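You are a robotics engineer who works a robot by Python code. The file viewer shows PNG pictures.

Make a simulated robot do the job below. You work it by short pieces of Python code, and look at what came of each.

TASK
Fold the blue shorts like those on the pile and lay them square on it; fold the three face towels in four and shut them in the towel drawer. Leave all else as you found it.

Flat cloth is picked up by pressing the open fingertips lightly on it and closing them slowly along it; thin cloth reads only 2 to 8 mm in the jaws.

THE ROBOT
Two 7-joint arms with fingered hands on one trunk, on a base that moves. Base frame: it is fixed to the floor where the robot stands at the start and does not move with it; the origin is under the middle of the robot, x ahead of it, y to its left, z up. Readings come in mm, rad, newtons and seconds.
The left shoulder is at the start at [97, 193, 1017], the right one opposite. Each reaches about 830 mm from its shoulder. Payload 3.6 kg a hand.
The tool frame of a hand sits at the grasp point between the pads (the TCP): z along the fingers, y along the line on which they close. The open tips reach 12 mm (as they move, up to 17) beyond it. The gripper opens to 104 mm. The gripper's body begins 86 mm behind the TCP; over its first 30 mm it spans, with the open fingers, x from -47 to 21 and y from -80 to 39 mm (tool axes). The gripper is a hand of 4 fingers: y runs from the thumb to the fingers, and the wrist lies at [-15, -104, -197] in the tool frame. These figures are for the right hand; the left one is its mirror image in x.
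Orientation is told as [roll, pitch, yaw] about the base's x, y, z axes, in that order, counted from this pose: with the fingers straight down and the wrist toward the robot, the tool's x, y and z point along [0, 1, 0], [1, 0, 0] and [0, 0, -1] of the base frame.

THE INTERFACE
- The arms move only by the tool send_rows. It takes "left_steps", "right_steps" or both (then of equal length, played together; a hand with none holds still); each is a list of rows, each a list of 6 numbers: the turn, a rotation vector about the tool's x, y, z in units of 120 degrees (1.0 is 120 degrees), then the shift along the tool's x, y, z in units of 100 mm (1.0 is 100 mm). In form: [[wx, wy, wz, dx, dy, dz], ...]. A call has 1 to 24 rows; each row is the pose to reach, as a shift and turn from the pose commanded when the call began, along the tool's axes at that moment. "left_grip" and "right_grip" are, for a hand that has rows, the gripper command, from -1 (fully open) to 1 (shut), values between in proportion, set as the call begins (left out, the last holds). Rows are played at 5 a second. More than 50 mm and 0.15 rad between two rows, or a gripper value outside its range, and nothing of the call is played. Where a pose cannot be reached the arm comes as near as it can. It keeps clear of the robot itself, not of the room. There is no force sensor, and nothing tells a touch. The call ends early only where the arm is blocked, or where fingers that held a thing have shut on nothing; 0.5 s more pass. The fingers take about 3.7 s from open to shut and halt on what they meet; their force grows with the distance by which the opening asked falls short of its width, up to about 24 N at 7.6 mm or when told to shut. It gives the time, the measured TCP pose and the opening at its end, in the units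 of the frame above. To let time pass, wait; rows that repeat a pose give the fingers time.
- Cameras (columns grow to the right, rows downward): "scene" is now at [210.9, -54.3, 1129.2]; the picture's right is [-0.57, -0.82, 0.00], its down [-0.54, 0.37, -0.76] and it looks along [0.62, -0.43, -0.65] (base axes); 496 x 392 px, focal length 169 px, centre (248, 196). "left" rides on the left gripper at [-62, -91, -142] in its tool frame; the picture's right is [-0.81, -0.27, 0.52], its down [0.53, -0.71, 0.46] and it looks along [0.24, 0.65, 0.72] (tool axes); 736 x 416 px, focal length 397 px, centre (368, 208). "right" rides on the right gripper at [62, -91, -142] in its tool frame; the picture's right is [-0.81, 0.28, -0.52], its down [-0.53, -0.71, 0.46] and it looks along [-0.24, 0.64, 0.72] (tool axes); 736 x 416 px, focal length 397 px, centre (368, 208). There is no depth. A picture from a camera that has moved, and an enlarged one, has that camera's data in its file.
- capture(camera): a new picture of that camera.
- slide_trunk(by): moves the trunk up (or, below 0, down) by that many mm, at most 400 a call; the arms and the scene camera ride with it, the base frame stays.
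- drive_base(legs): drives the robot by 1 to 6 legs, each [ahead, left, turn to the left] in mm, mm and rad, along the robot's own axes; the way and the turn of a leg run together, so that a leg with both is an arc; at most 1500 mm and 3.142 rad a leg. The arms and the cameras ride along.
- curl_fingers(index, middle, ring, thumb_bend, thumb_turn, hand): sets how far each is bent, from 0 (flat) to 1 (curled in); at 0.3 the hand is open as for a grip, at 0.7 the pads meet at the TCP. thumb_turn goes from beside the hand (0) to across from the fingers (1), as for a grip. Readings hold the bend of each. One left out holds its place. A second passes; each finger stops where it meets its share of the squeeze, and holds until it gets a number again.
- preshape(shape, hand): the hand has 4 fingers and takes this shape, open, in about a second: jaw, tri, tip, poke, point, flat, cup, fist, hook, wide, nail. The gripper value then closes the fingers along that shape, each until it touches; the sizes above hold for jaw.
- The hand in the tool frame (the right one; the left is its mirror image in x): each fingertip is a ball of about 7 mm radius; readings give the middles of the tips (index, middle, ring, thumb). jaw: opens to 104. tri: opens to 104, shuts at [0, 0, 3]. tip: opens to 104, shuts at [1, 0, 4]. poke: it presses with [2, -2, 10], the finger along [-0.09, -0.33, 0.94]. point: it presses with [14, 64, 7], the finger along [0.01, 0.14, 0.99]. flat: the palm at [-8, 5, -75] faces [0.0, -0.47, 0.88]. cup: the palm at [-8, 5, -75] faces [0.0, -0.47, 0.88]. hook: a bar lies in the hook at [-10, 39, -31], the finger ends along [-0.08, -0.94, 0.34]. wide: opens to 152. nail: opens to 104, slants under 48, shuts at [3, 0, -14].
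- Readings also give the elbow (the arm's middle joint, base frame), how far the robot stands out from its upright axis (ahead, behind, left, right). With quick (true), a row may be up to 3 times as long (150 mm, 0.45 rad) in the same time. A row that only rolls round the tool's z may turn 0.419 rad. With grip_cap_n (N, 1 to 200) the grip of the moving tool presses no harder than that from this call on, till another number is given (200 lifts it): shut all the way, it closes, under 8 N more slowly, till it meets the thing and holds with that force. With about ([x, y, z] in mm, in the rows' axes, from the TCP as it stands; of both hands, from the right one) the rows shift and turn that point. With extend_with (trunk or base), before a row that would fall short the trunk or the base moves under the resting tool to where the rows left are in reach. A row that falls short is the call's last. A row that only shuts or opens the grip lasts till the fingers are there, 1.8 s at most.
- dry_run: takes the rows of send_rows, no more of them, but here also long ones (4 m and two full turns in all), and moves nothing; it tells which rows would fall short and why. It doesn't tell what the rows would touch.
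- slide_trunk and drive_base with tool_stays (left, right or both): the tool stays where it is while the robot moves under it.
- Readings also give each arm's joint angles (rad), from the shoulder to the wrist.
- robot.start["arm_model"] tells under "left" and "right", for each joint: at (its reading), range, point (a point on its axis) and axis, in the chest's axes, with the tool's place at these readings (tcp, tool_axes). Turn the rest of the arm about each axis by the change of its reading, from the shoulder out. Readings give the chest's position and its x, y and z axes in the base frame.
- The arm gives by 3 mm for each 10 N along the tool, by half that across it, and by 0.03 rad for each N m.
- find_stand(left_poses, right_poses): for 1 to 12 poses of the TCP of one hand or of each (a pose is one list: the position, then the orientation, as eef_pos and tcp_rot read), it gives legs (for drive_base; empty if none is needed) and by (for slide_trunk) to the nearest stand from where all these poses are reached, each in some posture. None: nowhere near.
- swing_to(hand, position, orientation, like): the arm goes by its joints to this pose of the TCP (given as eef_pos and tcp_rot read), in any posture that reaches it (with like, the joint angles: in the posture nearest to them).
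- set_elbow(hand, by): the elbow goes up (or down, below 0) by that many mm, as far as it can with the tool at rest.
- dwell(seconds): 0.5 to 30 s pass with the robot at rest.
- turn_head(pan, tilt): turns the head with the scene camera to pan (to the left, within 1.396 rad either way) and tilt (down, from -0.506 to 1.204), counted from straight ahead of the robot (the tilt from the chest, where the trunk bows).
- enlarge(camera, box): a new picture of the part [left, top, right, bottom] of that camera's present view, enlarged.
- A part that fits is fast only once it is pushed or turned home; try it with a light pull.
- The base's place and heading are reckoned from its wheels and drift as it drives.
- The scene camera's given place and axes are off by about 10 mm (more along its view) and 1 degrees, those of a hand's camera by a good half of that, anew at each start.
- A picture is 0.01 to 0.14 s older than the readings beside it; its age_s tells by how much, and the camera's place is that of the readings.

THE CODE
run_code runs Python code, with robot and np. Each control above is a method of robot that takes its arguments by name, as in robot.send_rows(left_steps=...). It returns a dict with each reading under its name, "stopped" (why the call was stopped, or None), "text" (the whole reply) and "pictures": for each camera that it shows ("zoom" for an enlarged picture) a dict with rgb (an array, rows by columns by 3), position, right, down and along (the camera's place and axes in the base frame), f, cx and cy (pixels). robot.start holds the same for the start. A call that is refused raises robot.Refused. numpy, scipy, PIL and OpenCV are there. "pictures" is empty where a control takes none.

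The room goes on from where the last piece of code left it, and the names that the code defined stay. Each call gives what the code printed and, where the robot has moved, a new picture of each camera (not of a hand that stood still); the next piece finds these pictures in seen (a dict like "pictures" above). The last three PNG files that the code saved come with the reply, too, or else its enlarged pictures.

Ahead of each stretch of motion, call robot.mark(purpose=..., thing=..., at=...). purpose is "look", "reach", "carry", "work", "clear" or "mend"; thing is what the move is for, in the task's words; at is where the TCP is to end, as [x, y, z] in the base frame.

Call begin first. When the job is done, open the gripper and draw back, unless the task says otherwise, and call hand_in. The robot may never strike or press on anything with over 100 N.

Request:
begin()

```text
The code runs in /workdir/runs/start0.
clock: 0.0
left_eef_pos: [530.3, 87.3, 853.6]
left_tcp_rot: [0.002, 0.002, 0.002]
left_width: 103.6
left_shape: jaw
left_bend: [0.3, 0.3, 0.3, 0.3, 0.97]
left_fingertips: [[-5.9, 57.5, 3.4], [11.0, 59.1, 4.5], [26.7, 60.8, 0.0], [-0.1, -59.0, 1.3]]
left_joint angles: [2.005, 0.691, -1.208, 2.128, 0.909, -1.698, 1.274]
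left_elbow: [352.0, 370.0, 972.0]
right_eef_pos: [391.0, -353.8, 812.0]
right_tcp_rot: [-0.002, 0.0, 0.0]
right_width: 103.6
right_shape: jaw
right_bend: [0.3, 0.3, 0.3, 0.3, 0.97]
right_fingertips: [[6.7, 57.9, 3.8], [-11.5, 58.9, 3.7], [-28.4, 59.2, -0.5], [0.0, -58.8, 1.9]]
right_joint angles: [0.789, 2.302, -0.654, 2.452, 0.766, -0.326, 1.405]
right_elbow: [93.0, -437.0, 1213.0]
trunk travel left (down, up): [-244.0, 292.0]
robot x, y, heading: [-1.0, 2.9, -0.003]
stands out: [610.0, 290.0, 440.0, 510.0]
chest position: [81.4, 0.0, 1028.7]
chest axes: [[0.798, 0.0, -0.6027], [0.0, 1.0, 0.0], [0.6027, 0.0, 0.798]]
head pan, tilt: [-0.602, 0.71]
at 0 s; pictures: scene, right, left
```

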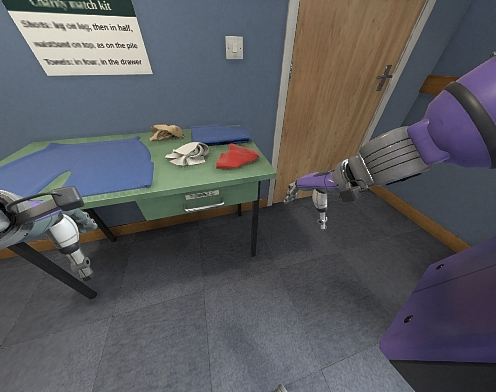

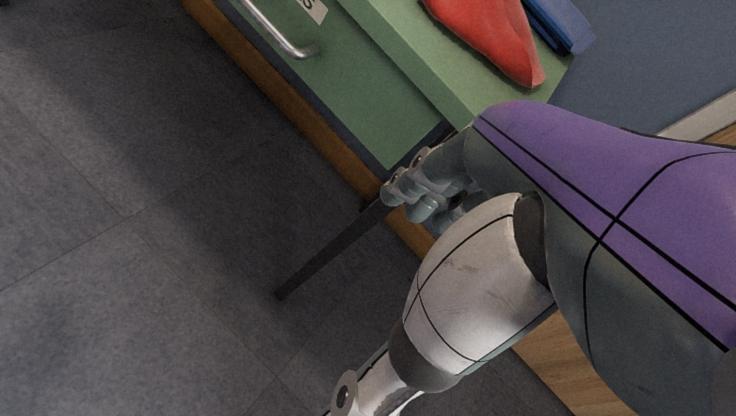

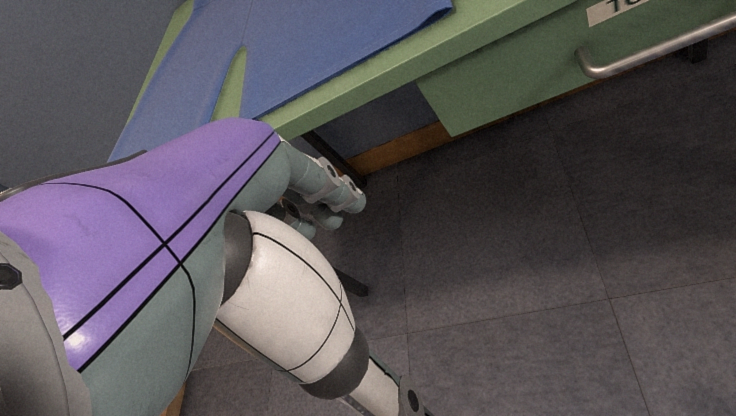

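```python
print(robot.start.keys())
for k,v in robot.start.items():
    if k not in('pictures','text'): print(k, v)
for c,p in robot.start['pictures'].items():
    print(c,{k:v for k,v in p.items() if k!='rgb'})
r=robot.enlarge(camera='scene',box=[0,0,165,100])
r=robot.enlarge(camera='scene',box=[130,100,290,230])
r=robot.enlarge(camera='scene',box=[0,100,170,230])
```

```text
dict_keys(['stopped', 'text', 'clock', 'left_eef_pos', 'left_tcp_rot', 'left_width', 'left_shape', 'left_bend', 'left_fingertips', 'left_joint angles', 'left_elbow', 'right_eef_pos', 'right_tcp_rot', 'right_width', 'right_shape', 'right_bend', 'right_fingertips', 'right_joint angles', 'right_elbow', 'trunk travel left (down, up)', 'robot x, y, heading', 'stands out', 'chest position', 'chest axes', 'head pan, tilt', 'pictures', 'arm_model'])
stopped None
clock 0.0
left_eef_pos [530.3, 87.3, 853.6]
left_tcp_rot [0.002, 0.002, 0.002]
left_width 103.6
left_shape jaw
left_bend [0.3, 0.3, 0.3, 0.3, 0.97]
left_fingertips [[-5.9, 57.5, 3.4], [11.0, 59.1, 4.5], [26.7, 60.8, 0.0], [-0.1, -59.0, 1.3]]
left_joint angles [2.005, 0.691, -1.208, 2.128, 0.909, -1.698, 1.274]
left_elbow [352.0, 370.0, 972.0]
right_eef_pos [391.0, -353.8, 812.0]
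right_tcp_rot [-0.002, 0.0, 0.0]
right_width 103.6
right_shape jaw
right_bend [0.3, 0.3, 0.3, 0.3, 0.97]
right_fingertips [[6.7, 57.9, 3.8], [-11.5, 58.9, 3.7], [-28.4, 59.2, -0.5], [0.0, -58.8, 1.9]]
right_joint angles [0.789, 2.302, -0.654, 2.452, 0.766, -0.326, 1.405]
right_elbow [93.0, -437.0, 1213.0]
trunk travel left (down, up) [-244.0, 292.0]
robot x, y, heading [-1.0, 2.9, -0.003]
stands out [610.0, 290.0, 440.0, 510.0]
chest position [81.4, 0.0, 1028.7]
chest axes [[0.798, 0.0, -0.6027], [0.0, 1.0, 0.0], [0.6027, 0.0, 0.798]]
head pan, tilt [-0.602, 0.71]
arm_model {'left': {'at': [2.00556, 0.69045, -1.20742, 2.12843, 0.90879, -1.69751, 1.27322], 'range': [[-1.15192, 2.96706], [-0.40143, 2.56563], [-2.56563, 2.56563], [0.03491, 2.51327], [-2.86234, 2.86234], [-2.00713, 2.00713], [-3.00197, 3.00197]], 'point': [[20.0, 124.6, 0.0], [20.0, 192.6, 0.0], [85.5, 252.2, 30.4], [249.6, 370.3, 118.0], [269.3, 287.5, 163.9], [261.7, 101.8, 225.5], [314.5, 101.9, 210.3]], 'axis': [[0.0, -1.0, 0.0], [-0.4211, 0.0, 0.907], [-0.6993, -0.6368, -0.3247], [0.599, -0.2741, -0.7524], [0.0389, 0.9485, -0.3145], [-0.2628, -0.2939, -0.919], [-0.9613, -0.0023, 0.2756]], 'slides': [False, False, False, False, False, False, False], 'tcp': [463.8, 87.3, 130.8], 'tool_axes': [[-0.0025, 1.0, -0.0001], [0.7986, 0.0021, 0.6018], [0.6018, 0.0014, -0.7986]]}, 'right': {'at': [0.78802, 2.30296, -0.6545, 2.45289, 0.7669, -0.32638, 1.40516], 'range': [[-1.15192, 2.96706], [-0.40143, 2.56563], [-2.56563, 2.56563], [0.03491, 2.51327], [-2.86234, 2.86234], [-2.00713, 2.00713], [-3.00197, 3.00197]], 'point': [[20.0, -124.6, 0.0], [20.0, -192.6, 0.0], [-24.4, -262.2, 44.1], [-102.2, -436.5, 154.2], [-5.8, -430.4, 149.1], [175.4, -368.6, 108.1], [228.3, -368.6, 93.0]], 'axis': [[0.0, -1.0, 0.0], [-0.7052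, 0.0, -0.709], [-0.4739, -0.7438, 0.4714], [0.0109, 0.5303, 0.8477], [0.9255, 0.3156, -0.2093], [0.2705, -0.1641, 0.9486], [0.9616, -0.0008, -0.2743]], 'slides': [False, False, False, False, False, False, False], 'tcp': [377.7, -353.8, 13.7], 'tool_axes': [[0.0005, 1.0, -0.0009], [0.7978, 0.0001, 0.6029], [0.6029, -0.0011, -0.7978]]}}
scene {'position': array([ 210.9,  -54.3, 1129.2]), 'right': array([-0.5658, -0.8246,  0.    ]), 'down': array([-0.538 ,  0.3691, -0.7578]), 'along': array([ 0.6249, -0.4287, -0.6525]), 'f': 168.9, 'cx': 248.0, 'cy': 196.0, 'age_s': 0.052}
right {'position': array([ 299.6, -291.2,  953.7]), 'right': array([ 0.2758, -0.8094,  0.5185]), 'down': array([-0.7126, -0.5342, -0.4548]), 'along': array([ 0.6451, -0.244 , -0.724 ]), 'f': 397.3, 'cx': 368.0, 'cy': 208.0, 'age_s': 0.029}
left {'position': array([440.3,  23.8, 996.8]), 'right': array([-0.273 , -0.8106, -0.5179]), 'down': array([-0.7154,  0.531 , -0.454 ]), 'along': array([ 0.6431,  0.2466, -0.725 ]), 'f': 397.3, 'cx': 368.0, 'cy': 208.0, 'age_s': 0.026}
at 0 s; pictures: 002_zoom.png, 003_zoom.png, 004_zoom.png
```

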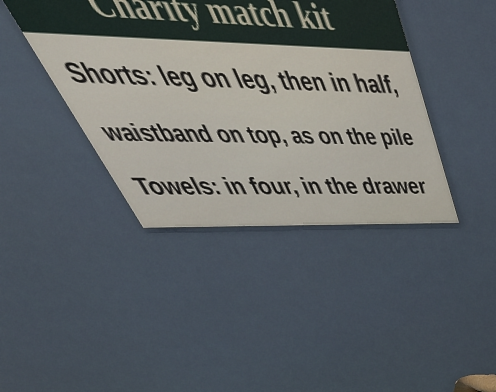

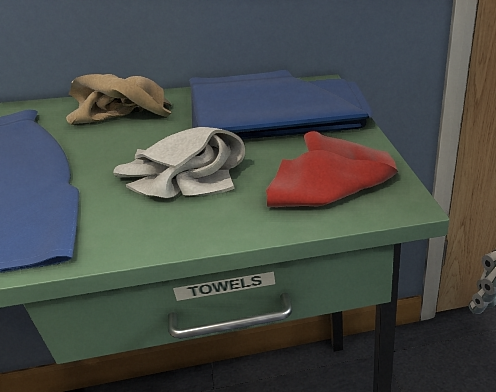

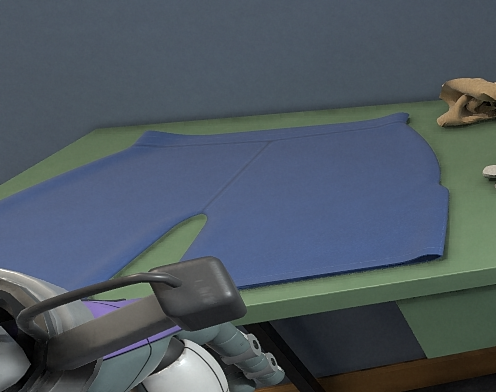

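```python
import cv2, pickle
from PIL import Image
from scipy.spatial.transform import Rotation as Rot
np.set_printoptions(precision=1,suppress=True,linewidth=150)
P0=dict(robot.start['pictures'])
def ray(p,u,v):
    d=np.array(p['along'])+np.array(p['right'])*(u-p['cx'])/p['f']+np.array(p['down'])*(v-p['cy'])/p['f']
    return np.array(p['position'],float),d/np.linalg.norm(d)
def onz(p,u,v,z):
    o,d=ray(p,u,v); return o+d*(z-o[2])/d[2]
def proj(p,X):
    d=np.array(X,float)-p['position']; z=d@p['along']
    return np.stack([p['cx']+p['f']*(d@p['right'])/z,p['cy']+p['f']*(d@p['down'])/z],-1)
def tri(obs):
    A=np.zeros((3,3));b=np.zeros(3);rs=[]
    for p,u,v in obs:
        o,d=ray(p,u,v);M=np.eye(3)-np.outer(d,d);A+=M;b+=M@o;rs.append((o,M))
    X=np.linalg.solve(A,b)
    return X,[round(float(np.linalg.norm(M@(X-o))),1) for o,M in rs]
def save(p,name): Image.fromarray(np.asarray(p['rgb'] if isinstance(p,dict) else p).astype(np.uint8)).save(name)
robot.mark(purpose='look',thing='the table with the shorts, pile and towels',at=[530,87,854])
r=robot.turn_head(pan=0.2,tilt=0.6)
print(r['text'])
```

```text
clock: 1.5
left_eef_pos: [530.3, 87.3, 853.6]
left_tcp_rot: [0.002, 0.002, 0.002]
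left_width: 103.6
left_shape: jaw
left_bend: [0.3, 0.3, 0.3, 0.3, 0.97]
left_fingertips: [[-5.9, 57.5, 3.4], [11.0, 59.1, 4.5], [26.7, 60.8, 0.0], [-0.1, -59.0, 1.3]]
left_joint angles: [2.005, 0.691, -1.208, 2.128, 0.909, -1.698, 1.274]
left_elbow: [352.0, 370.0, 972.0]
right_eef_pos: [391.0, -353.8, 812.0]
right_tcp_rot: [-0.002, 0.0, 0.0]
right_width: 103.6
right_shape: jaw
right_bend: [0.3, 0.3, 0.3, 0.3, 0.97]
right_fingertips: [[6.7, 57.9, 3.8], [-11.5, 58.9, 3.7], [-28.4, 59.2, -0.5], [0.0, -58.8, 1.9]]
right_joint angles: [0.789, 2.302, -0.654, 2.452, 0.766, -0.326, 1.405]
right_elbow: [93.0, -437.0, 1213.0]
trunk travel left (down, up): [-244.0, 292.0]
robot x, y, heading: [-1.0, 2.9, -0.003]
stands out: [610.0, 290.0, 440.0, 510.0]
chest position: [81.4, 0.0, 1028.7]
chest axes: [[0.798, 0.0, -0.6027], [0.0, 1.0, 0.0], [0.6027, 0.0, 0.798]]
head pan, tilt: [0.201, 0.602]
at 2 s; pictures: scene
```

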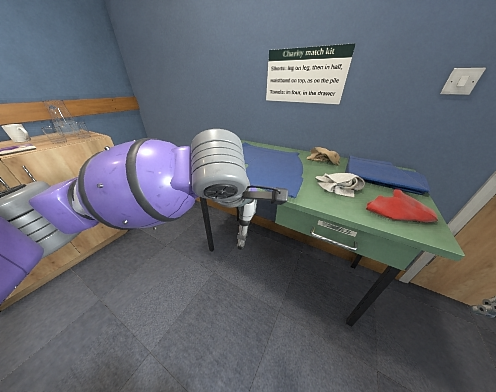

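```python
S1=seen['scene']
print({k:v for k,v in S1.items() if k!='rgb'})
def up(p,box,s,name):
    im=Image.fromarray(p['rgb']).crop(box); im=im.resize((im.width*s,im.height*s),Image.BICUBIC); im.save(name)
z=robot.enlarge(camera='scene',box=[290,130,480,280]); Z1=z['pictures']['zoom']; print({k:v for k,v in Z1.items() if k!='rgb'})
save(Z1,'a.png')
up(P0['right'],(200,0,620,220),2,'b.png')
up(P0['left'],(370,0,736,180),2,'c.png')
```

```text
{'position': array([ 230.6,   20. , 1139.9]), 'right': array([ 0.2, -1. ,  0. ]), 'down': array([-0.6, -0.1, -0.8]), 'along': array([ 0.8,  0.2, -0.6]), 'f': 168.9, 'cx': 248.0, 'cy': 196.0, 'age_s': 0.051}
{'position': array([ 230.6,   20. , 1139.9]), 'right': array([ 0.2, -1. ,  0. ]), 'down': array([-0.6, -0.1, -0.8]), 'along': array([ 0.8,  0.2, -0.6]), 'f': 440.8, 'cx': -109.6, 'cy': 172.5, 'age_s': 0.051}
at 2 s; pictures: a.png, b.png, c.png
```

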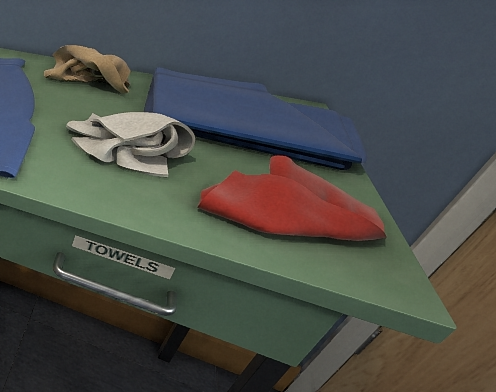

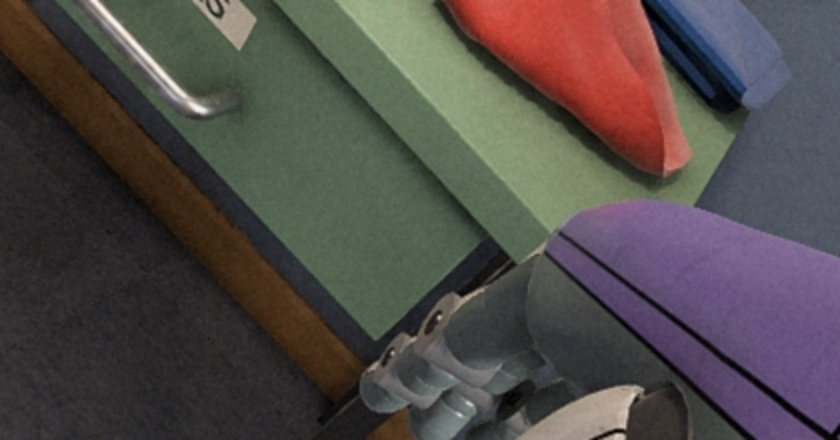

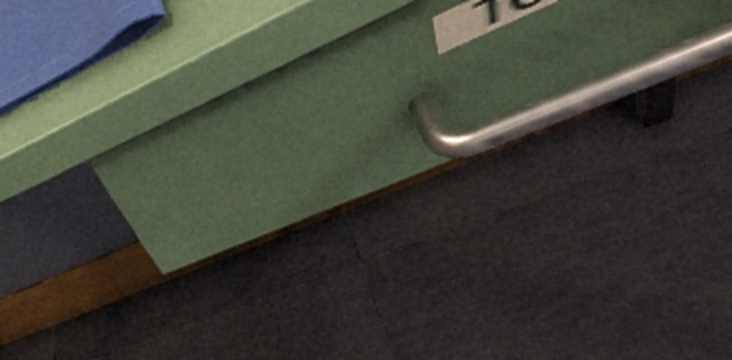

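```python
R0,L0,S0=P0['right'],P0['left'],P0['scene']
print('label rb',tri([(R0,320,25),(Z1,170,279)]))
print('label lb',tri([(L0,589,27),(Z1,72,247)]))
print('drawer br',tri([(R0,387.5,170.5),(Z1,299,366)]))
print('red tip',tri([(R0,533.5,89),(Z1,386,238)]))
print('hem',tri([(L0,452.5,7.5),(Z1,16,177)]))
def plane(p,a,b):
    o,d1=ray(p,*a);_,d2=ray(p,*b);n=np.cross(d1,d2);n/=np.linalg.norm(n);return n,n@o
pl=[plane(R0,(357.5,0),(475,116)),plane(L0,(370,80),(525,0)),plane(Z1,(0,191),(455,327))]
for z in (700,720,740,760,780):
    print(z,[onz(R0,357.5,0,z),onz(R0,475,116,z)],[onz(L0,370,80,z),onz(L0,525,0,z)],[onz(Z1,0,191,z),onz(Z1,455,327,z)])
```

```text
label rb (array([ 674.9, -249.8,  719.3]), [3.6, 3.6])
label lb (array([ 770.8, -156.5,  665.8]), [3.8, 3.8])
drawer br (array([ 621.6, -394.2,  659.2]), [2.9, 2.9])
red tip (array([ 715. , -469.2,  791.7]), [3.7, 3.7])
hem (array([861.7, -64.3, 722.3]), [4.0, 4.0])
700 [array([ 812.9, -262.2,  700. ]), array([ 768. , -470.4,  700. ])] [array([885.6,  60.3, 700. ]), array([ 830.5, -127.1,  700. ])] [array([841.3, -42.1, 700. ]), array([ 677., -562.,  700.])]
720 [array([ 772.5, -264.5,  720. ]), array([ 731. , -456.2,  720. ])] [array([855.6,  57.8, 720. ]), array([ 804.2, -116.9,  720. ])] [array([813.6, -39.3, 720. ]), array([ 656.7, -535.5,  720. ])]
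740 [array([ 732. , -266.8,  740. ]), array([ 694.1, -442.1,  740. ])] [array([825.6,  55.4, 740. ]), array([ 777.9, -106.7,  740. ])] [array([785.8, -36.5, 740. ]), array([ 636.4, -509.1,  740. ])]
760 [array([ 691.5, -269.1,  760. ]), array([ 657.2, -428. ,  760. ])] [array([795.6,  52.9, 760. ]), array([751.6, -96.6, 760. ])] [array([758. , -33.6, 760. ]), array([ 616.1, -482.6,  760. ])]
780 [array([ 651.1, -271.4,  780. ]), array([ 620.3, -413.9,  780. ])] [array([765.6,  50.4, 780. ]), array([725.3, -86.4, 780. ])] [array([730.3, -30.8, 780. ]), array([ 595.8, -456.1,  780. ])]
at 2 s; pictures: none, as the robot has not moved
```

```python
th=-0.305
Rz=lambda a:np.array([[np.cos(a),-np.sin(a),0],[np.sin(a),np.cos(a),0],[0,0,1]])
for z in (750,775):
  for n,(p,u,v) in dict(nr=(S0,277,173),fr=(S0,240,124),fl=(S0,33,143),nr1=(Z1,455,327),fr1=(Z1,327,104),wl=(S0,50,143.5),wr=(S0,140,137.5),hem=(S0,152,186),crotch=(S0,70,170),tan=(S0,168,135),white=(S0,188,157),red=(S0,236,160),pile=(S0,220,137)).items():
    X=onz(p,u,v,z);print(z,n,X,Rz(-th)@X)
for n,(p,u,v) in dict(leg=(S0,254,256),leg1=(S1,350,325),legl=(S0,93,298),legl1=(S1,211,251),legfl=(S0,113,241),legfr=(S0,239,216)).items():
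    X=onz(p,u,v,0);print(n,X,Rz(-th)@X)
```

```text
750 nr [ 625.8 -482.7  750. ] [ 741.9 -272.5  750. ]
750 fr [1225.  -683.9  750. ] [1373.8 -284.5  750. ]
750 fl [1595.2  407.6  750. ] [1399.2  867.8  750. ]
750 nr1 [ 626.3 -495.8  750. ] [ 746.3 -284.9  750. ]
750 fr1 [1201.5 -683.   750. ] [1351.2 -290.6  750. ]
750 wl [1534.5  330.6  750. ] [1364.4  776.2  750. ]
750 wr [1351.4  -82.8  750. ] [1313.8  326.9  750. ]
750 hem [821.4 -43.  750. ] [796.4 205.7 750. ]
750 crotch [1133.7  217.1  750. ] [1016.2  547.5  750. ]
750 tan [1299.2 -225.9  750. ] [1307.1  174.7  750. ]
750 white [ 965.4 -229.8  750. ] [989.8  70.7 750. ]
750 red [ 813.1 -400.9  750. ] [ 896.  -138.2  750. ]
750 pile [1097.5 -465.9  750. ] [1186.7 -114.9  750. ]
775 nr [ 598.4 -454.4  775. ] [ 707.3 -253.8  775. ]
775 fr [1158.1 -642.4  775. ] [1297.6 -264.9  775. ]
775 fl [1504.   377.1  775. ] [1321.3  811.4  775. ]
775 nr1 [ 600.9 -462.8  775. ] [ 712.1 -260.9  775. ]
775 fr1 [1139.3 -637.9  775. ] [1278.3 -266.3  775. ]
775 wl [1447.3  305.2  775. ] [1288.8  725.8  775. ]
775 wr [1276.2  -80.9  775. ] [1241.6  306.1  775. ]
775 hem [781.2 -43.7 775. ] [758.3 192.9 775. ]
775 crotch [1072.9  199.2  775. ] [963.5 512.2 775. ]
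775 tan [1227.5 -214.6  775. ] [1235.2  163.9  775. ]
775 white [ 915.7 -218.2  775. ] [938.9  66.8 775. ]
775 red [ 773.4 -378.1  775. ] [ 851.3 -128.4  775. ]
775 pile [1039.  -438.8  775. ] [1122.8 -106.5  775. ]
leg [ 717.7 -454.8    0. ] [ 821.1 -218.2    0. ]
leg1 [ 711.1 -470.2    0. ] [ 819.5 -234.9    0. ]
legl [1044.2  506.1    0. ] [844.  796.3   0. ]
legl1 [1028.   486.7    0. ] [834.4 773.    0. ]
legfl [1445.   380.2    0. ] [1264.2  796.6    0. ]
legfr [1110.5 -573.2    0. ] [1231.4 -213.2    0. ]
at 2 s; pictures: none, as the robot has not moved
```

```python
RD=np.array([[0,1,0],[1,0,0],[0,0,-1.]]).T
def rpy2R(r): return Rot.from_euler('xyz',r).as_matrix()@RD
def R2rpy(R): return Rot.from_matrix(R@RD.T).as_euler('xyz')
ST={'r':r}
def upd(r):
    ST['r']=r; return r
def pose(h):
    r=ST['r']; return np.array(r[h+'_eef_pos'],float),rpy2R(r[h+'_tcp_rot'])
def brief(r=None):
    r=r or ST['r']
    for k in ('stopped','clock','left_eef_pos','left_tcp_rot','left_width','left_elbow','right_eef_pos','right_tcp_rot','right_width','right_elbow','robot x, y, heading','trunk travel left (down, up)','chest position','stands out'):
        print(k,r.get(k),end='; ')
    print()
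def rel(p0,R0,p,R):
    return list(Rot.from_matrix(R0.T@R).as_rotvec()/(2*np.pi/3))+list(R0.T@(np.array(p)-p0)/100)
def lin(p0,R0,p1,R1,step=45,ast=0.13,n=None):
    rv=Rot.from_matrix(R0.T@R1).as_rotvec()
    n=n or max(1,int(np.ceil(max(np.linalg.norm(p1-p0)/step,np.linalg.norm(rv)/ast))))
    return [(p0+(p1-p0)*k/n,R0@Rot.from_rotvec(rv*k/n).as_matrix()) for k in range(1,n+1)]
p,R=pose('left')
rows=[rel(p,R,*q) for q in lin(p,R,np.array([400,380,860.]),R)]
print(robot.dry_run(left_steps=rows)['text'])
print(robot.find_stand(right_poses=[[*(Rz(th)@np.array([1330,330,760])),0,0,th]],left_poses=[[*(Rz(th)@np.array([1330,770,760])),0,0,th]]))
```

```text
every row is in reach
left fingertips at the last pose, as now bent (base frame): [[458.0, 374.0, 857.0], [459.0, 391.0, 856.0], [460.0, 407.0, 860.0], [341.0, 380.0, 858.0]]
{'stopped': None, 'text': 'legs: [[825.0, 300.0, 0.0], [0.0, 0.0, -0.262]]\nby: 0.0', 'legs': [[825.0, 300.0, 0.0], [0.0, 0.0, -0.262]], 'by': 0.0, 'pictures': {}}
at 2 s; pictures: scene
```

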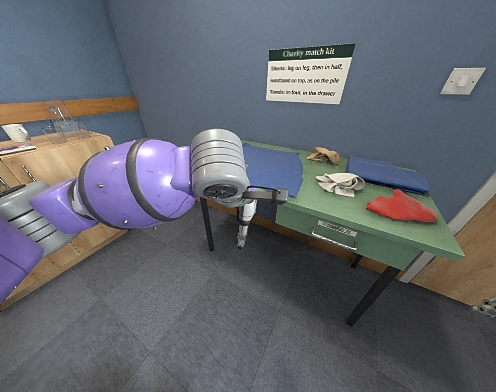

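```python
robot.mark(purpose='look',thing='the table with the shorts, pile and towels',at=[400,380,860])
upd(robot.send_rows(left_steps=rows))
upd(robot.slide_trunk(by=200)); brief()
tgt=Rz(th)@np.array([330,280,0]); print(tgt)
upd(robot.drive_base(legs=[[float(tgt[0]),float(tgt[1]),0.0],[0,0,th]])); brief()
upd(robot.turn_head(pan=0.0,tilt=0.6)); print(ST['r']['text'])
```

```text
stopped None; clock 6.6; left_eef_pos [400.4, 380.3, 1059.0]; left_tcp_rot [0.002, 0.003, 0.002]; left_width 103.6; left_elbow [27.0, 495.0, 1289.0]; right_eef_pos [391.1, -353.3, 1011.6]; right_tcp_rot [0.0, 0.0, 0.0]; right_width 103.6; right_elbow [61.0, -470.1, 1359.0]; robot x, y, heading [-1.0, 2.9, -0.003]; trunk travel left (down, up) [-444.0, 92.0]; chest position [41.0, 0.2, 1221.4]; stands out [480.0, 260.0, 570.0, 550.0]; 
[398.9 168.    0. ]
stopped None; clock 10.3; left_eef_pos [883.3, 402.1, 1059.6]; left_tcp_rot [0.002, 0.002, -0.312]; left_width 103.6; left_elbow [563.0, 626.0, 1289.0]; right_eef_pos [649.3, -293.1, 1011.8]; right_tcp_rot [0.0, -0.002, -0.314]; right_width 103.6; right_elbow [299.0, -302.0, 1359.0]; robot x, y, heading [384.9, 162.2, -0.311]; trunk travel left (down, up) [-443.0, 93.0]; chest position [425.1, 151.1, 1221.4]; stands out [480.0, 260.0, 570.0, 550.0]; 
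clock: 11.4
left_eef_pos: [883.3, 401.9, 1059.8]
left_tcp_rot: [0.002, 0.002, -0.312]
left_width: 103.6
left_shape: jaw
left_bend: [0.3, 0.3, 0.3, 0.3, 0.97]
left_fingertips: [[-5.9, 57.5, 3.4], [11.0, 59.1, 4.5], [26.7, 60.8, 0.0], [-0.1, -59.0, 1.3]]
left_joint angles: [1.105, 1.89, -0.688, 2.243, 1.424, -0.876, 0.604]
left_elbow: [563.0, 626.0, 1290.0]
right_eef_pos: [648.9, -293.3, 1011.8]
right_tcp_rot: [0.0, -0.002, -0.314]
right_width: 103.6
right_shape: jaw
right_bend: [0.3, 0.3, 0.3, 0.3, 0.97]
right_fingertips: [[6.7, 57.9, 3.8], [-11.5, 58.9, 3.7], [-28.4, 59.2, -0.5], [0.0, -58.8, 1.9]]
right_joint angles: [0.585, 2.094, -0.508, 2.346, 1.1, -0.524, 1.042]
right_elbow: [299.0, -302.0, 1359.0]
trunk travel left (down, up): [-443.0, 93.0]
robot x, y, heading: [384.9, 162.2, -0.311]
stands out: [480.0, 260.0, 570.0, 550.0]
chest position: [425.0, 151.1, 1221.4]
chest axes: [[0.8691, -0.2814, -0.4069], [0.3081, 0.9514, 0.0], [0.3871, -0.1253, 0.9135]]
head pan, tilt: [-0.002, 0.602]
at 11 s; pictures: scene, right, left
```

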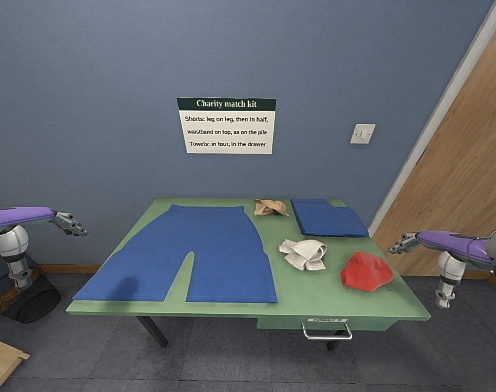

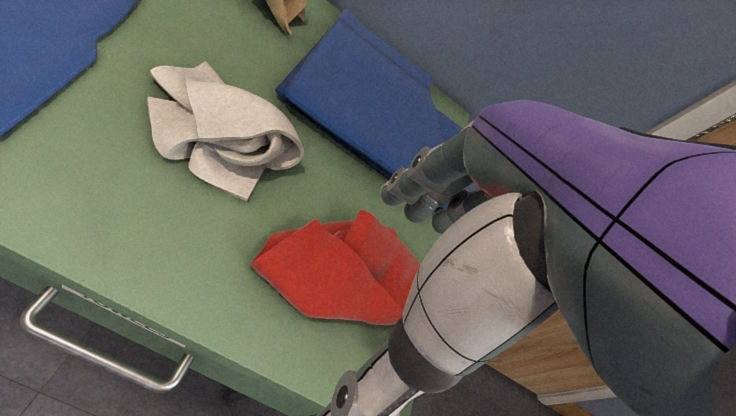

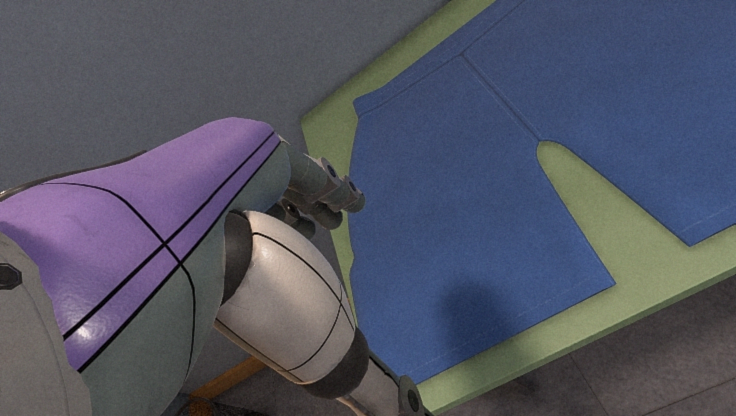

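```python
S2,R2,L2=seen['scene'],seen['right'],seen['left']
def zoom(box,name=None,cam='scene'):
    z=robot.enlarge(camera=cam,box=box)['pictures']['zoom']
    if name: save(z,name)
    return z
Za=zoom([60,170,290,330],'a.png'); Zb=zoom([240,180,440,340],'b.png'); Zc=zoom([285,180,375,250],'c.png')
for z in (Za,Zb,Zc): print(z['rgb'].shape,z['f'],z['cx'],z['cy'])
```

```text
(392, 496, 3) 364.2 405.4 79.5
(392, 496, 3) 413.7 22.6 39.2
(392, 496, 3) 930.6 -203.9 91.3
at 11 s; pictures: a.png, b.png, c.png
```

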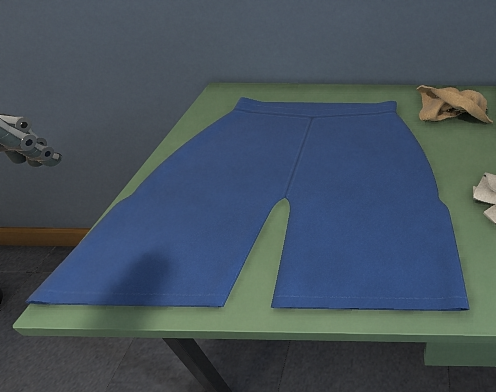

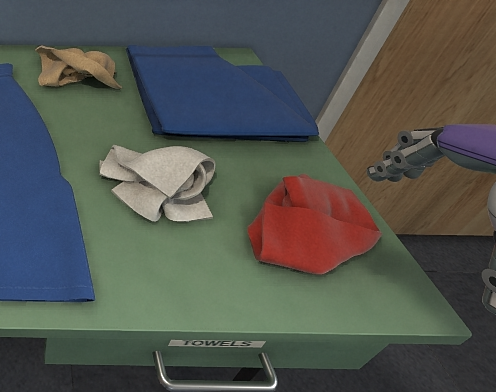

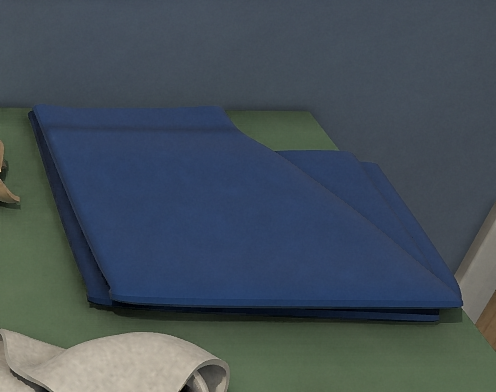

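```python
for n,o in dict(crotch=[(L2,543,141),(Za,285,198)],hemLi=[(L2,615,285),(Za,224,306)],hemRi=[(L2,691,245),(Za,271,307)],wl=[(L2,354,101),(Za,241,98)],tfl=[(L2,301,118),(Za,207,84)],hemRo=[(R2,3,138),(Za,469,309)],w1=[(R2,248,201),(Zb,213,218)],w2=[(R2,207,61),(Zb,113,146)],pl=[(R2,277,91),(Zb,160,133)],pl2=[(R2,344,11),(Zb,130,47)],lab=[(R2,62,287),(Zb,170,340)]).items():
    X,e=tri(o); print(n,X,Rz(-th)@X,e)
up(L2,(280,0,736,416),2,'a.png'); up(R2,(0,0,480,416),2,'b.png')
```

```text
crotch [1037.4  185.5  783.8] [933.8 488.5 783.8] [3.5, 3.5]
hemLi [876.1 278.1 778.2] [752.2 528.4 778.2] [3.8, 3.8]
hemRi [852.9 212.3 783.2] [749.8 458.6 783.2] [5.4, 5.4]
wl [1370.5  274.5  791.9] [1224.8  673.4  791.9] [1.1, 1.1]
tfl [1453.6  359.7  796.9] [1278.5  779.6  796.9] [0.6, 0.6]
hemRo [784.3 -64.4 775.1] [767.5 174.1 775.1] [23.3, 23.3]
w1 [ 814.9 -276.4  773.3] [860.3 -18.9 773.3] [5.5, 5.5]
w2 [ 973.2 -192.6  790.8] [986.2 108.5 790.8] [6.6, 6.6]
pl [ 963.3 -277.3  802.5] [1002.1   24.8  802.5] [4.9, 4.9]
pl2 [1203.8 -357.9  804.7] [1255.7   20.1  804.7] [4.3, 4.3]
lab [ 710.7 -143.7  714. ] [721.1  76.3 714. ] [1.7, 1.7]
at 11 s; pictures: a.png, b.png
```

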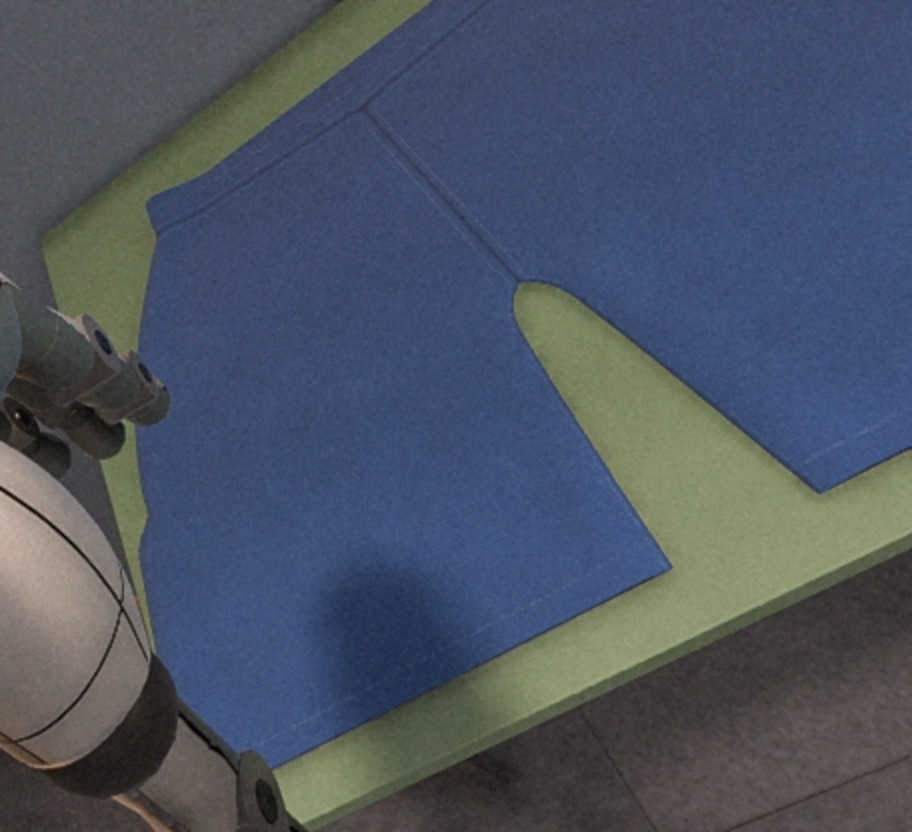

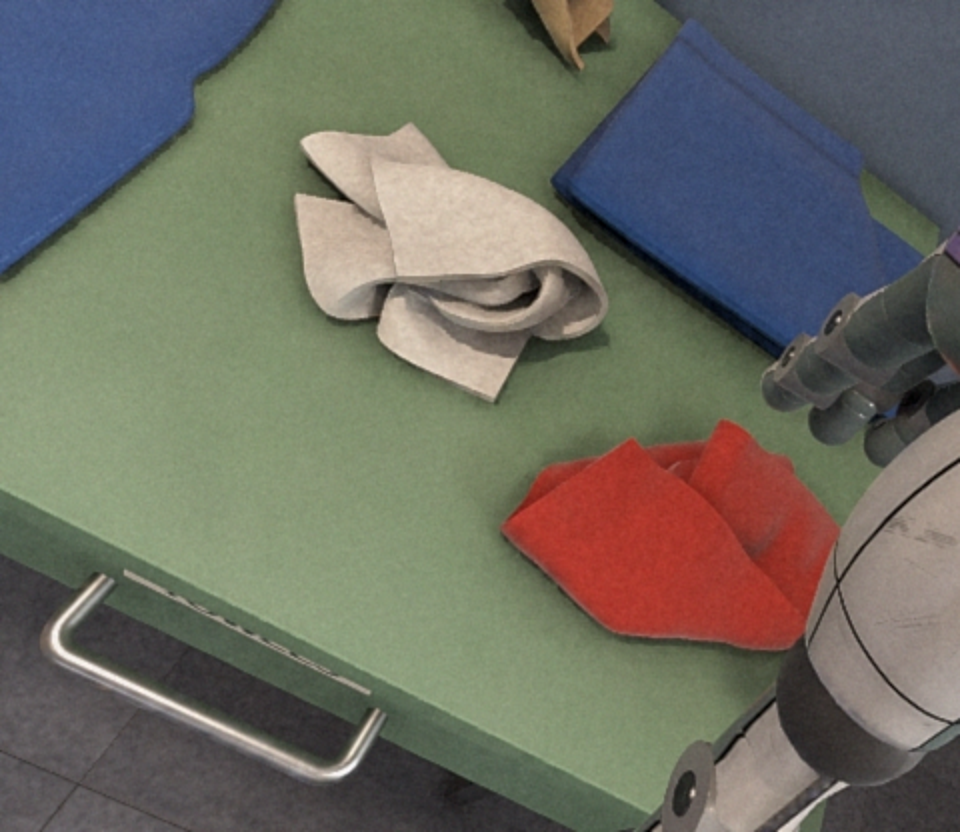

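```python
TH=[-0.305]
def T2B(p): return Rz(TH[0])@np.array(p,float)
def B2T(p): return Rz(-TH[0])@np.array(p,float)
def ortho(p,xr,yr,z,s=1.0,grid=50,name=None,pts=None):
    # picture: up = +tx, left = +ty
    H=int((xr[1]-xr[0])*s);W=int((yr[1]-yr[0])*s)
    vv,uu=np.mgrid[0:H,0:W]
    X=np.stack([xr[1]-(vv+.5)/s,yr[1]-(uu+.5)/s,np.full(vv.shape,float(z))],-1)@Rz(TH[0]).T
    ps=p if isinstance(p,list) else [p]
    im=np.zeros((H,W,3),np.uint8)
    for q in ps:
        uv=proj(q,X).astype(np.float32)-0.5
        m=(uv[...,0]>=0)&(uv[...,0]<=q['rgb'].shape[1]-1)&(uv[...,1]>=0)&(uv[...,1]<=q['rgb'].shape[0]-1)&((X-q['position'])@q['along']>0)
        w=cv2.remap(np.ascontiguousarray(q['rgb']),uv[...,0],uv[...,1],cv2.INTER_CUBIC)
        im[m]=w[m]
    raw=im.copy()
    if grid:
        ov=im.copy()
        for x in range(int(np.ceil(xr[0]/grid))*grid,int(xr[1]),grid):
            v=int((xr[1]-x)*s);cv2.line(ov,(0,v),(W,v),(255,255,255),1)
        for y in range(int(np.ceil(yr[0]/grid))*grid,int(yr[1]),grid):
            u=int((yr[1]-y)*s);cv2.line(ov,(u,0),(u,H),(255,255,255),1)
        im=cv2.addWeighted(ov,.22,im,.78,0)
        for x in range(int(np.ceil(xr[0]/grid))*grid,int(xr[1]),grid):
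            v=int((xr[1]-x)*s);cv2.putText(im,str(x),(2,v-2),cv2.FONT_HERSHEY_SIMPLEX,.38,(255,255,0),1,cv2.LINE_AA)
        for y in range(int(np.ceil(yr[0]/grid))*grid,int(yr[1]),grid):
            u=int((yr[1]-y)*s);cv2.putText(im,str(y),(u+2,11),cv2.FONT_HERSHEY_SIMPLEX,.38,(255,255,0),1,cv2.LINE_AA)
    for q in (pts if pts is not None else []):
        cv2.circle(im,(int((yr[1]-q[1])*s),int((xr[1]-q[0])*s)),3,(255,0,255),-1)
    if name: save(im,name)
    return raw
ortho([S2,Za,Zb],(650,1400),(-350,900),775,0.9,name='a.png')
ortho([L2,R2],(650,1400),(-350,900),775,0.9,name='b.png')
ortho([S2,Zb,Zc],(950,1350),(-330,100),800,2,name='c.png')
```

```text
at 11 s; pictures: a.png, b.png, c.png
```

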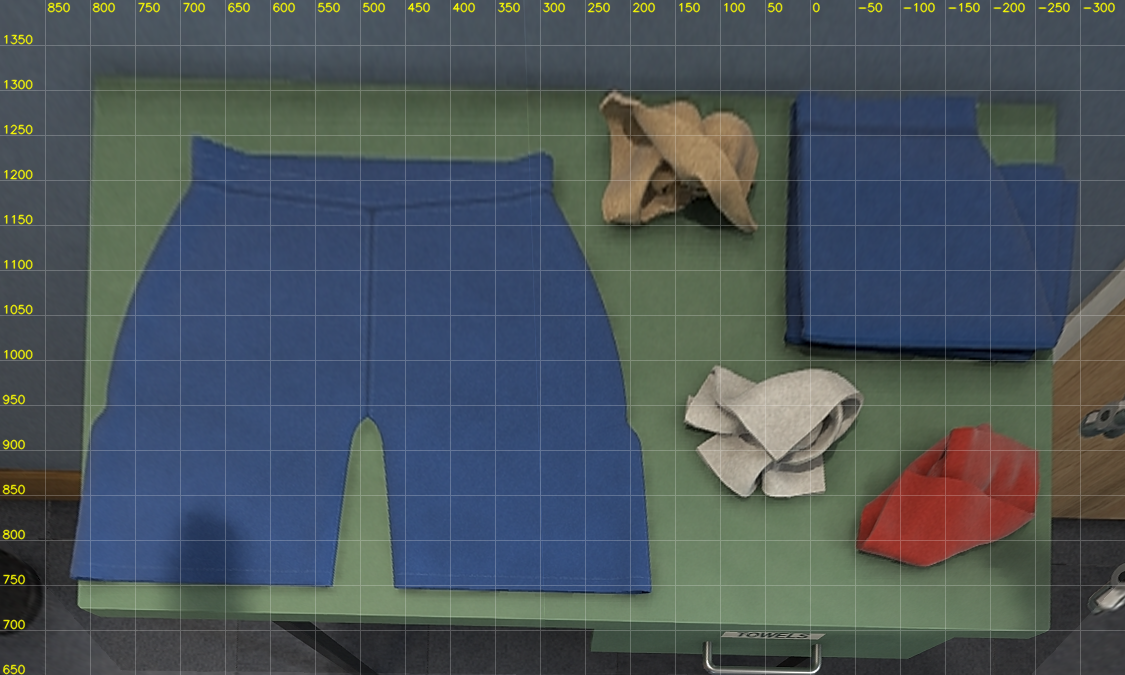

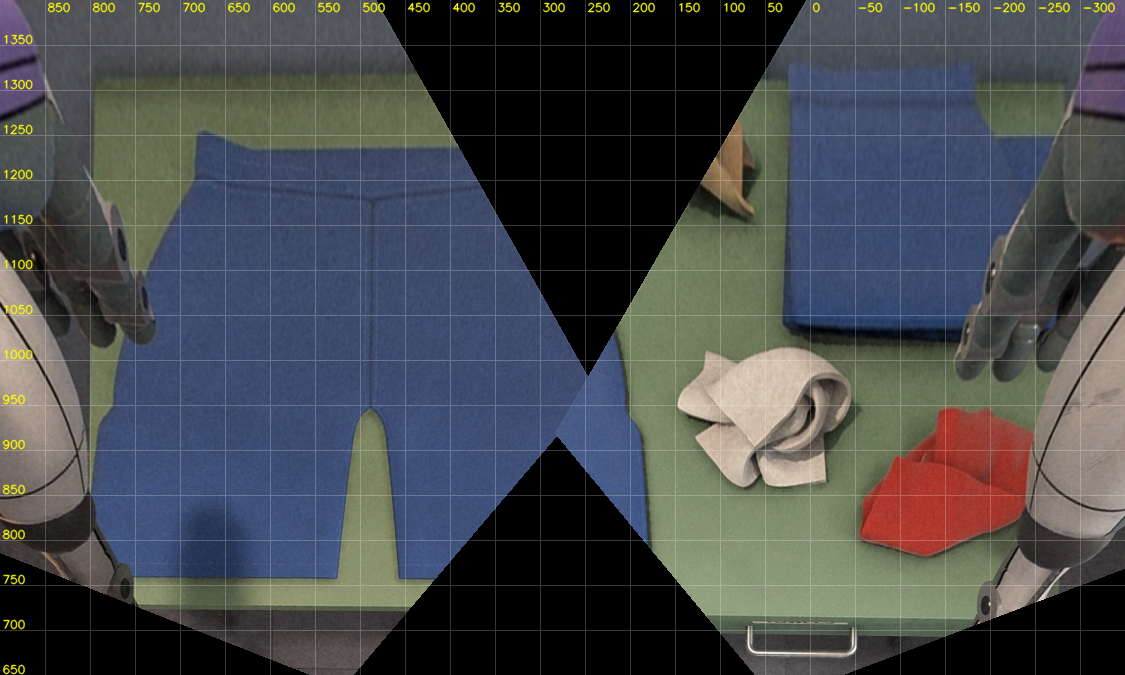

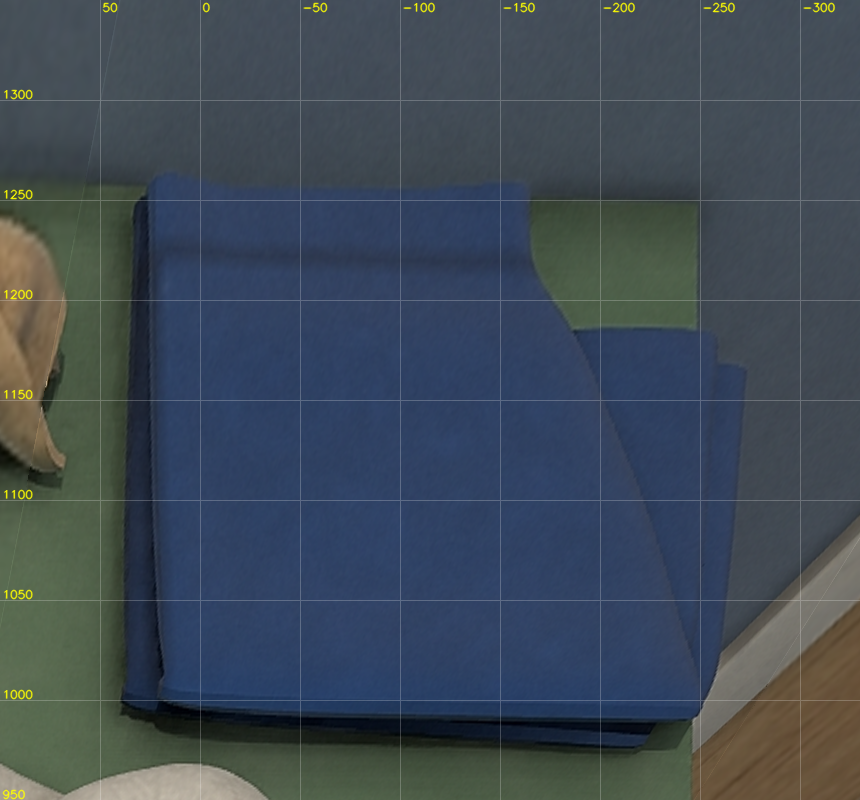

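```python
RD2=ST['r']
def tips(r,h):
    return np.array(r[h+'_eef_pos'])+np.array(r[h+'_fingertips'])@rpy2R(r[h+'_tcp_rot']).T
def overlay(p,X,box,s,rad=7):
    im=Image.fromarray(p['rgb']).crop(box); im=np.array(im.resize((im.width*s,im.height*s),Image.BICUBIC))
    for x in X:
        u,v=proj(p,x); rr=p['f']*rad/((x-p['position'])@p['along'])*s
        cv2.circle(im,(int((u-box[0])*s),int((v-box[1])*s)),int(rr),(255,255,0),1,cv2.LINE_AA)
    return im
a=overlay(L2,tips(RD2,'left'),(260,140,400,260),4); b=overlay(R2,tips(RD2,'right'),(350,130,490,250),4)
save(np.hstack([a,b]),'a.png')
ZL=zoom([0,200,100,300]);ZR=zoom([380,215,480,315])
print(ZL['rgb'].shape)
a=overlay(ZL,tips(RD2,'left'),(0,0,496,392),1); b=overlay(ZR,tips(RD2,'right'),(0,0,496,392),1)
save(np.hstack([a,b]),'b.png')
```

```text
(392, 496, 3)
at 11 s; pictures: a.png, b.png
```

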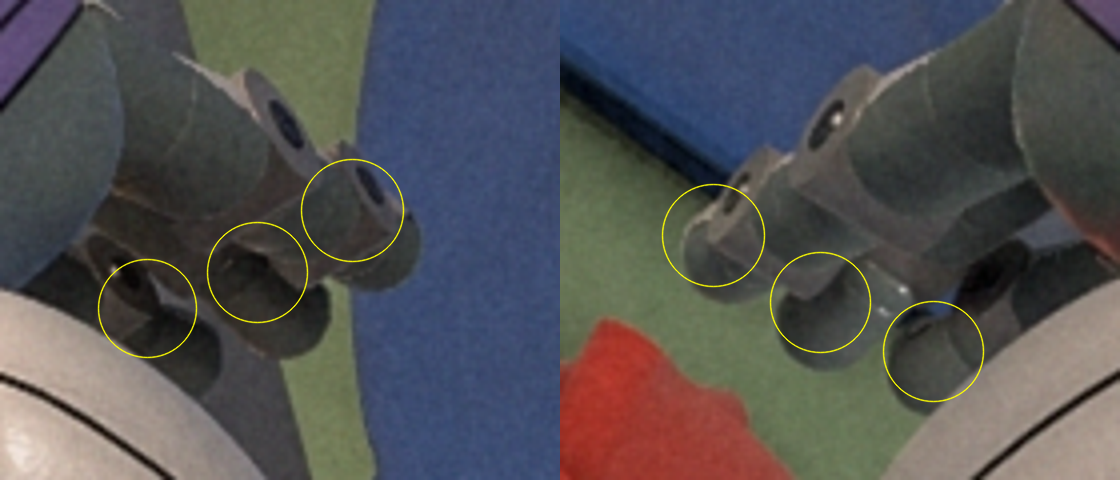

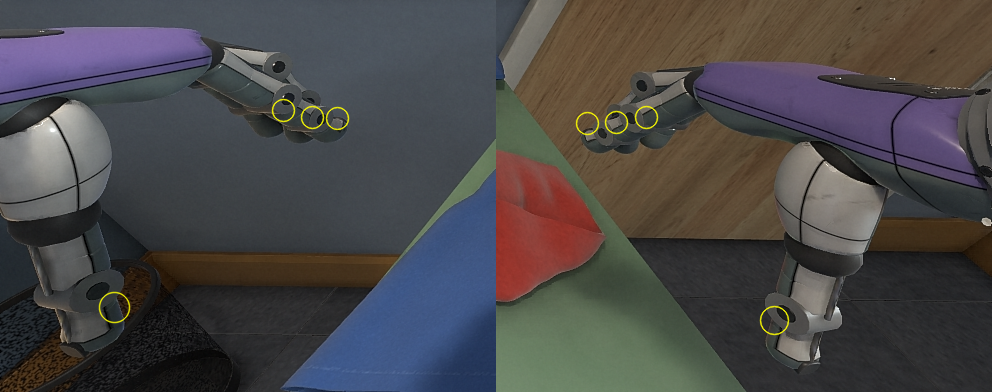

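```python
import time; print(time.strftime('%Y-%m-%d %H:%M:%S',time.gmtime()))
robot.mark(purpose='look',thing='the room between the robot and the table',at=[649,-293,1012])
upd(robot.turn_head(pan=0.0,tilt=1.0))
S3=ST['r']['pictures']['scene']; print(S3['position'],B2T(S3['position']),B2T([384.9,162.2,0]))
up(S3,(0,0,496,392),2,'a.png')
```

```text
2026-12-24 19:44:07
Traceback (most recent call last):
  File "code12", line 4, in <module>
    S3=ST['r']['pictures']['scene']; print(S3['position'],B2T(S3['position']),B2T([384.9,162.2,0]))
       ~~~~~~~~~~~~~~~~~~~^^^^^^^^^
KeyError: 'scene'
at 13 s; pictures: scene
```

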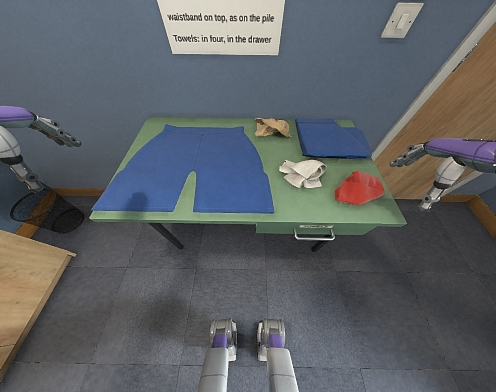

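```python
S3=seen['scene']; print(S3['position'],B2T(S3['position']),B2T([384.9,162.2,0]))
Zd=zoom([170,280,330,392],'a.png')
for n,(u,v,z) in dict(toe=(224,319,0),toe2=(272,319,0),toeL=(209,321,0),cab=(75,253,0),cab7=(75,253,750),cab9=(75,253,900),cabb=(14,362,800),cabc=(0,229,800),bin=(47,222,0),legL=(180,248,0),legR=(316,250,0)).items(): print(n,B2T(onz(S3,u,v,z)))
for z in (300,400,500,600,700): print('knee',z,B2T(onz(S3,217,349,z)))
print(tri([(S3,75,253),(S1,110,137)]),tri([(S3,75,253),(S2,28,355)]))
up(S3,(0,0,496,392),2,'b.png')
```

```text
[ 534.9  115.4 1306.6] [ 475.6  270.7 1306.6] [318.4 270.3   0. ]
toe [398.5 421.9   0. ]
toe2 [395.6 121.1   0. ]
toeL [389.2 514.7   0. ]
cab [ 813.1 1574.5    0. ]
cab7 [619.3 826.1 750. ]
cab9 [580.6 676.4 900. ]
cabb [373.8 783.3 800. ]
cabc [ 683.2 1053.9  800. ]
bin [1069.7 1945.9    0. ]
legL [843.1 789.1   0. ]
legR [ 818.2 -251.     0. ]
knee 300 [307.6 411.2 300. ]
knee 400 [324.3 397.2 400. ]
knee 500 [340.9 383.3 500. ]
knee 600 [357.6 369.3 600. ]
knee 700 [374.3 355.4 700. ]
(array([ 660.6,  434.9, 1001.5]), [64.7, 64.7]) (array([1096. , 1016.5,  278.6]), [2.0, 2.0])
at 13 s; pictures: a.png, b.png
```

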